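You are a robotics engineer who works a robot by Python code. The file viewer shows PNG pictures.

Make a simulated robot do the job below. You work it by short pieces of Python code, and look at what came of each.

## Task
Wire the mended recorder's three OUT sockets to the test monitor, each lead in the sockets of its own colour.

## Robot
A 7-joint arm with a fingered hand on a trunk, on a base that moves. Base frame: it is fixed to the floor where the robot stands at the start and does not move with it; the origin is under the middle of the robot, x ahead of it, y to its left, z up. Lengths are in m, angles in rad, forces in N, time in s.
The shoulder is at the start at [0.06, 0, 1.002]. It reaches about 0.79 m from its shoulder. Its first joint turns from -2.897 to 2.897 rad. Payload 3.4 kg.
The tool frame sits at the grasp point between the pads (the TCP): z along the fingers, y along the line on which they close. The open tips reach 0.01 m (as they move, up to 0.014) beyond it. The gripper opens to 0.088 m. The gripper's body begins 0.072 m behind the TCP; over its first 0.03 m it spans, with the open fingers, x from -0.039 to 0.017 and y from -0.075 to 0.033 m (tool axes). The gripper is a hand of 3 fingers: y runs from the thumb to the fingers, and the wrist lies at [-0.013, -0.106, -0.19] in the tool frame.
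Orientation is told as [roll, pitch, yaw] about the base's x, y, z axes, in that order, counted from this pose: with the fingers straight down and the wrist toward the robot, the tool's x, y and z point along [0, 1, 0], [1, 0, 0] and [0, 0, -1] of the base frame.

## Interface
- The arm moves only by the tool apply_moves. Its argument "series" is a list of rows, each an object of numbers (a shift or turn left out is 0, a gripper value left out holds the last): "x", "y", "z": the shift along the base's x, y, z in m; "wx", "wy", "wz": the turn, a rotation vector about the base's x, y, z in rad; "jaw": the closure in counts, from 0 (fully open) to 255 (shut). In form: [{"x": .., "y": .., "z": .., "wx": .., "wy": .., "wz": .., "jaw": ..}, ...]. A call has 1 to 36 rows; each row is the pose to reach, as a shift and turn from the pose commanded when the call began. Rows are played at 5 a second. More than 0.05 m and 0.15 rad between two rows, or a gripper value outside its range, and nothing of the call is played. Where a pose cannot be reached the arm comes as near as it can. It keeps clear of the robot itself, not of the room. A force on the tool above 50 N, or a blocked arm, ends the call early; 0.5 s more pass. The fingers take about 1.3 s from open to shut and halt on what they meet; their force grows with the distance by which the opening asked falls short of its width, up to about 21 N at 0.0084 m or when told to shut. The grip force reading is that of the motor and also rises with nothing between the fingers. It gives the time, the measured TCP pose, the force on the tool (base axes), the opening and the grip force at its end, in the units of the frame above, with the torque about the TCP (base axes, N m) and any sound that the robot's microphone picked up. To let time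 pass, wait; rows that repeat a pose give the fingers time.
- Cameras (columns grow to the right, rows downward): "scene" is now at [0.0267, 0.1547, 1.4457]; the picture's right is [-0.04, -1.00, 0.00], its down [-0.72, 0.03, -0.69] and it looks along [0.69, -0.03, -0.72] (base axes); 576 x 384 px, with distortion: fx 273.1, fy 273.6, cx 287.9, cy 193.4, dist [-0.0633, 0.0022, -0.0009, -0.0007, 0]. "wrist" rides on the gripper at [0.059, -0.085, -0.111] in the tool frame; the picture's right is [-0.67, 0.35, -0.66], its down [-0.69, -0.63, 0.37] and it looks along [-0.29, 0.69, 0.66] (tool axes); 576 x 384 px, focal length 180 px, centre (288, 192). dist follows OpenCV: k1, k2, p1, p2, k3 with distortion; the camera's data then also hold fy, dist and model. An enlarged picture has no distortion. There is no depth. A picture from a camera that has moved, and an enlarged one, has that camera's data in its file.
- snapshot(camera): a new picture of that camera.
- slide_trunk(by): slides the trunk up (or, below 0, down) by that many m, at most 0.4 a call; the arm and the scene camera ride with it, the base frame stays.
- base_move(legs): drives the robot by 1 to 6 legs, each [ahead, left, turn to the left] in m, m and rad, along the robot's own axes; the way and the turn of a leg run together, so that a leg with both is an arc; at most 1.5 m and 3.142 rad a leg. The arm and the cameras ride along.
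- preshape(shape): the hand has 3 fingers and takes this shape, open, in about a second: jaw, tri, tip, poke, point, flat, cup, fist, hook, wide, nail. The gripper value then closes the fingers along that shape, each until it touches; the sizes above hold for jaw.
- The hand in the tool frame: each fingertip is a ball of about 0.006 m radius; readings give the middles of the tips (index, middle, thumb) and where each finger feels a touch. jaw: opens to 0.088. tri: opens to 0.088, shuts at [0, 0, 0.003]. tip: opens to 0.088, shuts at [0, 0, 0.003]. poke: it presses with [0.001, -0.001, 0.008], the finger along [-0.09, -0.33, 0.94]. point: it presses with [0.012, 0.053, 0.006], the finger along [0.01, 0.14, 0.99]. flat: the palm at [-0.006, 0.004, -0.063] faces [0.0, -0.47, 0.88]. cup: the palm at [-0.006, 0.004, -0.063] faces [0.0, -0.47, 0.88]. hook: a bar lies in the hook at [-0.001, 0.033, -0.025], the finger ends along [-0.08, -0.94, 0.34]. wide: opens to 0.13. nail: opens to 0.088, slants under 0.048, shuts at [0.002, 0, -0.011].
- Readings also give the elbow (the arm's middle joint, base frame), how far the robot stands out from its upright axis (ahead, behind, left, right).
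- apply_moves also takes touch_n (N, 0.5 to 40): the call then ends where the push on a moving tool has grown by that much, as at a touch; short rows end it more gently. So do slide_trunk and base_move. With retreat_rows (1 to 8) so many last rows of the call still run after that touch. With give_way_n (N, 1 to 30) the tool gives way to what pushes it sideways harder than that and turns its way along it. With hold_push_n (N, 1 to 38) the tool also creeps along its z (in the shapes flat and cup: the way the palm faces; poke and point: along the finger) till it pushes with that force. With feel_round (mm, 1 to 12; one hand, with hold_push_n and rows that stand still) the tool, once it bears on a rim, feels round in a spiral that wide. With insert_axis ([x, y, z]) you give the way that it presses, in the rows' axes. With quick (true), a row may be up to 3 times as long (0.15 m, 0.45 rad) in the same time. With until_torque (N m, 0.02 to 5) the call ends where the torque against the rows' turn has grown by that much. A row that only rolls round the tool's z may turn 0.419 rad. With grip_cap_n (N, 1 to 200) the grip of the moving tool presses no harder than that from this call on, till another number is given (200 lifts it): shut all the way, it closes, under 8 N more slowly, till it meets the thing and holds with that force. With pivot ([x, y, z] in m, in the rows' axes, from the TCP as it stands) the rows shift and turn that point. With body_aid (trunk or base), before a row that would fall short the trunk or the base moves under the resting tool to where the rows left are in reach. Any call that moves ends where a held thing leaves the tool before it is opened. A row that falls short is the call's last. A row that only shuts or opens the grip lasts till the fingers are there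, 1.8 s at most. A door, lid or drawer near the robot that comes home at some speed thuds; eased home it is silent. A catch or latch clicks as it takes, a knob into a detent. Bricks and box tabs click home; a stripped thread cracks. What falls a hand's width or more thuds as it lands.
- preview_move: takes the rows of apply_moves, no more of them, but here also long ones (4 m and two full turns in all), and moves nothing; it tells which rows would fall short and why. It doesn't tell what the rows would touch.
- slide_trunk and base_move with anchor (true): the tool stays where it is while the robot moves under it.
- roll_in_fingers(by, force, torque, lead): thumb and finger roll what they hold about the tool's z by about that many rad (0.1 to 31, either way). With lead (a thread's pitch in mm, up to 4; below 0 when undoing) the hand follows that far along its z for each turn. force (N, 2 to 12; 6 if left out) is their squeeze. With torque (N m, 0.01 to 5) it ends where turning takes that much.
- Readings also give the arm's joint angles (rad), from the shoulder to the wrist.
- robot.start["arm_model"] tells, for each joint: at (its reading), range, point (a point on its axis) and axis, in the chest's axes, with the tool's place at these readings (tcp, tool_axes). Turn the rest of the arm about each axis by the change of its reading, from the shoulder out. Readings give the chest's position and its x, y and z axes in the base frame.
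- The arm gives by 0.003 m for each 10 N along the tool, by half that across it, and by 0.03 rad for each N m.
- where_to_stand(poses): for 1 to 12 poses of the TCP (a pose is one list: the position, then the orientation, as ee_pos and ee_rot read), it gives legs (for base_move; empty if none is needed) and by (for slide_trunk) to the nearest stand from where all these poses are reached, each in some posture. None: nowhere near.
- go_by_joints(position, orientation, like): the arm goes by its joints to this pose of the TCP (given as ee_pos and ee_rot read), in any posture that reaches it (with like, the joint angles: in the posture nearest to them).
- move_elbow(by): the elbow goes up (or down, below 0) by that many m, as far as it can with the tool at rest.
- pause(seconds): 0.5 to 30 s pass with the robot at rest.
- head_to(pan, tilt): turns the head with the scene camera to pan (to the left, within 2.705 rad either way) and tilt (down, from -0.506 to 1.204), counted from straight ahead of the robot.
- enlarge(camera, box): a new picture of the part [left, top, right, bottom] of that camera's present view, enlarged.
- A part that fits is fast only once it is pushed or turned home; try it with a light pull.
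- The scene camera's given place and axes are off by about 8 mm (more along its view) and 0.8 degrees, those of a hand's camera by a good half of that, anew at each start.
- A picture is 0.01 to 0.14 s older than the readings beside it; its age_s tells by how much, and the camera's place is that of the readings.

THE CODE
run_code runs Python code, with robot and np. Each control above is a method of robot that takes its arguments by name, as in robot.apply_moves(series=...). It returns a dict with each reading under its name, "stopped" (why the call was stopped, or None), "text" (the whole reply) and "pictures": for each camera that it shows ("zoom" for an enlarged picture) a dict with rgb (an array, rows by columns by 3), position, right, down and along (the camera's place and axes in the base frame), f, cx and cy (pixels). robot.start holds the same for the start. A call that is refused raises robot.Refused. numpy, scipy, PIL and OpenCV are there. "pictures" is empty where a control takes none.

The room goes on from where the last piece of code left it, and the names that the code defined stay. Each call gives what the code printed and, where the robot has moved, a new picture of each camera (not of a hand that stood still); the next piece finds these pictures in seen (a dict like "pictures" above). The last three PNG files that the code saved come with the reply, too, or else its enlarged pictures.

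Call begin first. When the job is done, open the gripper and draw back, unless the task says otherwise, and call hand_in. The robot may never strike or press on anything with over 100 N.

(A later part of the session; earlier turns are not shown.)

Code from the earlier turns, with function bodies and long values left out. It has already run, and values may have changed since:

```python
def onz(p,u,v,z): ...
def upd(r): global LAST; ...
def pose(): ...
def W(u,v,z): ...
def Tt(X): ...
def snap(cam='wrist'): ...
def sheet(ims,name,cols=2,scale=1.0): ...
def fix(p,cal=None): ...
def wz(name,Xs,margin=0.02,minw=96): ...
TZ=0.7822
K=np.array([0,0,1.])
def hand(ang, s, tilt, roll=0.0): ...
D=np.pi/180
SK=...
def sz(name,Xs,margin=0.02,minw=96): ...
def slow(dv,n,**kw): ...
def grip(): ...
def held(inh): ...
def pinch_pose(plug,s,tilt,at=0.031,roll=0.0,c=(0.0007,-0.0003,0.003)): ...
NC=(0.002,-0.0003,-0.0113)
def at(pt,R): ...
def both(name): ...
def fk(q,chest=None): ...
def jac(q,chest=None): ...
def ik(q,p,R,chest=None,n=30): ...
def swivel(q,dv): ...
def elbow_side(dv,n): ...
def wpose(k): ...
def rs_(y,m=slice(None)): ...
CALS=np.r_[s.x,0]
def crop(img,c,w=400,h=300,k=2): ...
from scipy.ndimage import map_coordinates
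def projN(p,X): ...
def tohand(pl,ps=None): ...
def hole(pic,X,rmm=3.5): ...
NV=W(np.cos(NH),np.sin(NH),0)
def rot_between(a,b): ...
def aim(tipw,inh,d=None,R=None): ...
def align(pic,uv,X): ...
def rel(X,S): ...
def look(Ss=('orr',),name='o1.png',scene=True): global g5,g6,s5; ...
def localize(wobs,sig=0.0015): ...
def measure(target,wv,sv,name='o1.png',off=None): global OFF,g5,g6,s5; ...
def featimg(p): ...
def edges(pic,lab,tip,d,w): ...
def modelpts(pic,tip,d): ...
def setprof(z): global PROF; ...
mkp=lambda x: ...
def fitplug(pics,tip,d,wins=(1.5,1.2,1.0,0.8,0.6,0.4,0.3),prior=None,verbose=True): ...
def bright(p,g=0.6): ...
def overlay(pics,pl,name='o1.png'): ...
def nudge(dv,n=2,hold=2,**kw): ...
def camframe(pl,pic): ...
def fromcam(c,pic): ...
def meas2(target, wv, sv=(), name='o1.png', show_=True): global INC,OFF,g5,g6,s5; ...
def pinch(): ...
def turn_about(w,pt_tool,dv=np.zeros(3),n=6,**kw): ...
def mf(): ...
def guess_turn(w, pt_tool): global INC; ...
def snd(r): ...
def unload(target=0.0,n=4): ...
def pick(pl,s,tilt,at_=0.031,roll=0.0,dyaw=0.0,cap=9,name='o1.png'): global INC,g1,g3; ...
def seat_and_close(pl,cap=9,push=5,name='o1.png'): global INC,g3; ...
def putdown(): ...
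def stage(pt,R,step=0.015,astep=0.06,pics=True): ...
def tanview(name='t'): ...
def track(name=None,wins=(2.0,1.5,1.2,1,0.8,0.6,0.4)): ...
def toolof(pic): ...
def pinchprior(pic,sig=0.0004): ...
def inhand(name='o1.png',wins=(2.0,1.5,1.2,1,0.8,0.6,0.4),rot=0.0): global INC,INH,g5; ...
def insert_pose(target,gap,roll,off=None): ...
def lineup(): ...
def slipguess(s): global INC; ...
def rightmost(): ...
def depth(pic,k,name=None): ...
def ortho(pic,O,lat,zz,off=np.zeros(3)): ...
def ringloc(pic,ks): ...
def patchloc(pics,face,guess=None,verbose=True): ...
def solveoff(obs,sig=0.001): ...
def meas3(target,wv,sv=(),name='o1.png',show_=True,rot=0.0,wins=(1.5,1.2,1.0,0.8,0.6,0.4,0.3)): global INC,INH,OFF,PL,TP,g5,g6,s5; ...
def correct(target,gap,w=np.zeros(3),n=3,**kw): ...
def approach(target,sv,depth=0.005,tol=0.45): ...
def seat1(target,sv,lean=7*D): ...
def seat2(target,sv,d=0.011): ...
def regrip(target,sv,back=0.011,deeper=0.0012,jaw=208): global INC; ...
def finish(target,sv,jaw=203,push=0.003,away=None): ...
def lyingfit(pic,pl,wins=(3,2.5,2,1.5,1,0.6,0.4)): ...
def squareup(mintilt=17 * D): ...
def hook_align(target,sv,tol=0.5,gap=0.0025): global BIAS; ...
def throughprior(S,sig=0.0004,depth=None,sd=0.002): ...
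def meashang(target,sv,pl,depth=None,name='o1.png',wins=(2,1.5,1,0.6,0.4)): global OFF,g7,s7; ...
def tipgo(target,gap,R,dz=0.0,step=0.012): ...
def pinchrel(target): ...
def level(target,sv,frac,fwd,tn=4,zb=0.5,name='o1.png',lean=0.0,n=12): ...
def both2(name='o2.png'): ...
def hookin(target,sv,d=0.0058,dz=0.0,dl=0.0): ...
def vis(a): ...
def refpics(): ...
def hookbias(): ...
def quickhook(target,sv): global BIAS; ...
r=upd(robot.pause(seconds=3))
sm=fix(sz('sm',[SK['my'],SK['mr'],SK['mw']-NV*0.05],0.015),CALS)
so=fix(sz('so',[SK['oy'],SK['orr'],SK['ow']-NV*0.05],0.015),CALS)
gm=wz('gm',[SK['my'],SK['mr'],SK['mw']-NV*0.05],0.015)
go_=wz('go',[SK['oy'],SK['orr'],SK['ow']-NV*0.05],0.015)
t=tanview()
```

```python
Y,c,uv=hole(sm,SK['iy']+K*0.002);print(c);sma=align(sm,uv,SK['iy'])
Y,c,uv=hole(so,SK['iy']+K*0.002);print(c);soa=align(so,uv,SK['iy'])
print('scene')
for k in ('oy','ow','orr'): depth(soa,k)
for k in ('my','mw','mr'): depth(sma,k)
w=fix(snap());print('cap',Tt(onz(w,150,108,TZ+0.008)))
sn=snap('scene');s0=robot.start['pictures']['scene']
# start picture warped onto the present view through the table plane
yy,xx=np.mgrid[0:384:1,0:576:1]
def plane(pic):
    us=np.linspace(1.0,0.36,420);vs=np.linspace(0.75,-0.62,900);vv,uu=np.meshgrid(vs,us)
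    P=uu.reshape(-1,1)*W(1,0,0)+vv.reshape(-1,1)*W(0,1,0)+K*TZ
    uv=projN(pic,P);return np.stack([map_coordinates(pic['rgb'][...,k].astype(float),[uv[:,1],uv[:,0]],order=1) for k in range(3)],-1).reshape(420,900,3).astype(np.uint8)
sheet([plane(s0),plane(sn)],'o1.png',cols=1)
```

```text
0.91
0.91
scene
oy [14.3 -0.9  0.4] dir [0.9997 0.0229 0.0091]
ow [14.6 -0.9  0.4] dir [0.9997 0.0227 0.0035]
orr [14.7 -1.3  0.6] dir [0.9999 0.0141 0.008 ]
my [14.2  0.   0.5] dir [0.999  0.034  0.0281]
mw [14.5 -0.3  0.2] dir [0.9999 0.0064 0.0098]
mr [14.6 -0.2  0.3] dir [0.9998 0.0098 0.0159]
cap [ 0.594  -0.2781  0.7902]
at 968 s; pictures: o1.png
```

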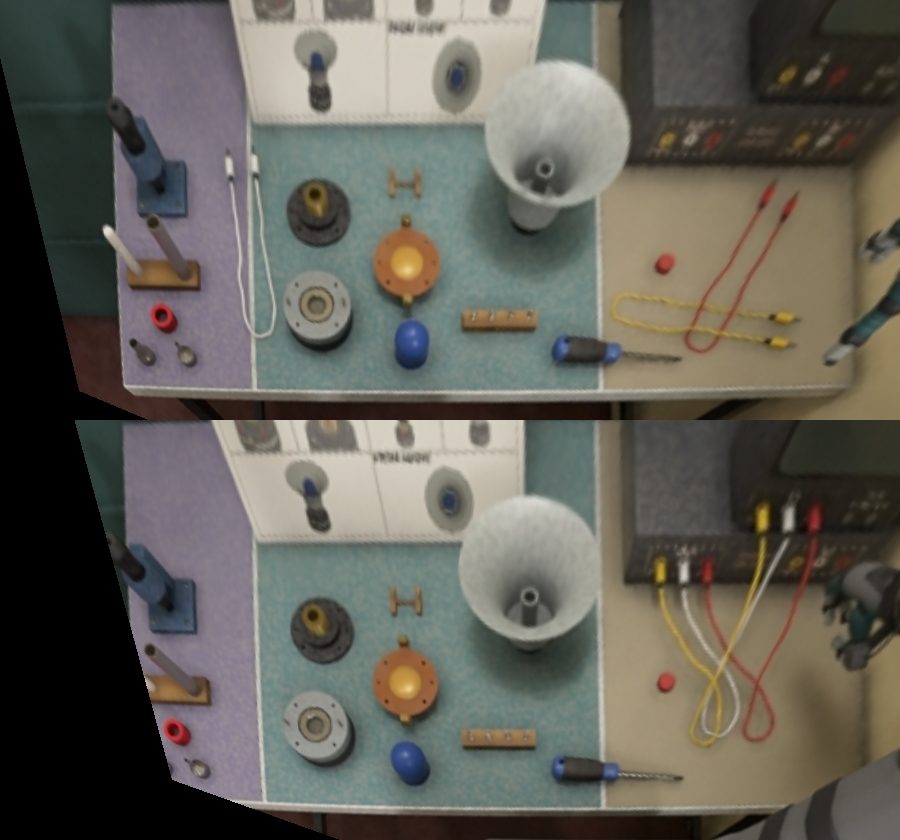

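```python
stage(W(0.55,-0.42,0.99),hand(-70*D,-1,10*D,-8*D),pics=False);print(rightmost())
r=upd(robot.apply_moves(series=[dict(jaw=0)]*5));grip()
r=upd(robot.base_move(legs=[[-0.10,0,0]]));print(r['stopped'],Tt(pose()[0]),rightmost())
r=upd(robot.pause(seconds=5));print(snd(r),mf())
t=tanview();sheet([bright(t,0.8)],'o2.png',cols=1)
```

```text
[ 0.5488 -0.4243  0.9788] [1.309, 0.155, 0.602, 1.953, 0.431, 0.723, -1.415] elbow [ 0.2414 -0.2544  1.3026] F 0.0 w 0.0184 [ 0.1  0.1 -0.4]
-0.488
w 0.0803 F 0.1 tips [[0.0004, 0.0476, 0.0017], [-0.0072, -0.0034, -0.04], [0.0003, -0.0496, 0.0005]] touch None
None [ 0.4494 -0.4243  0.9775] -0.485
[] (array([-0.1,  0.1,  0.1]), array([ 0.02, -0.01,  0.01]))
at 982 s; pictures: scene, wrist, o2.png
```

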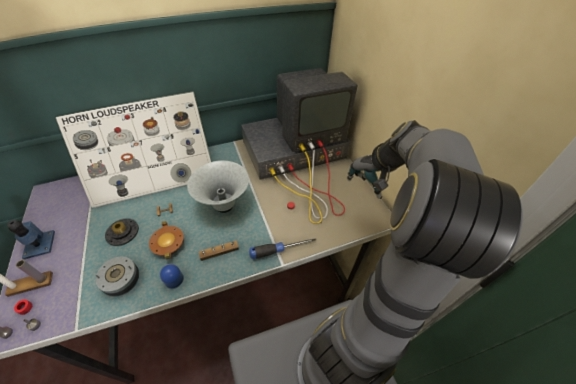

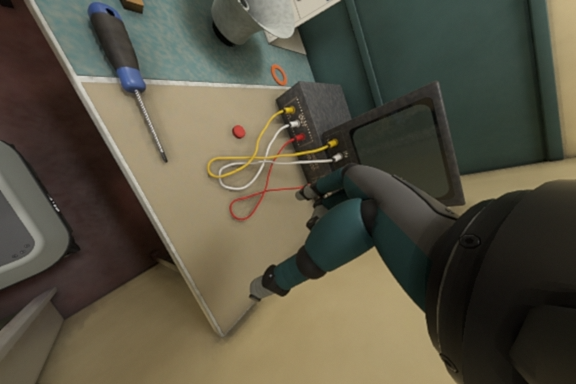

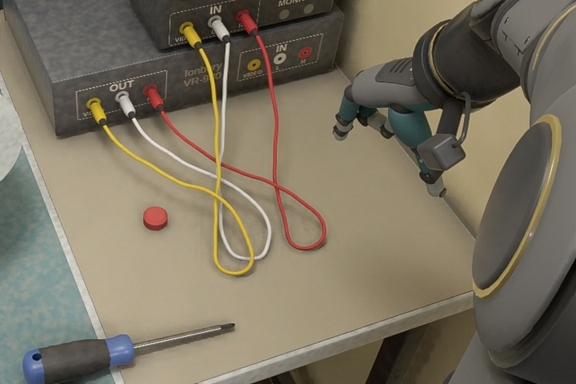

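Request:
hand_in()

```text
Handed in.
```

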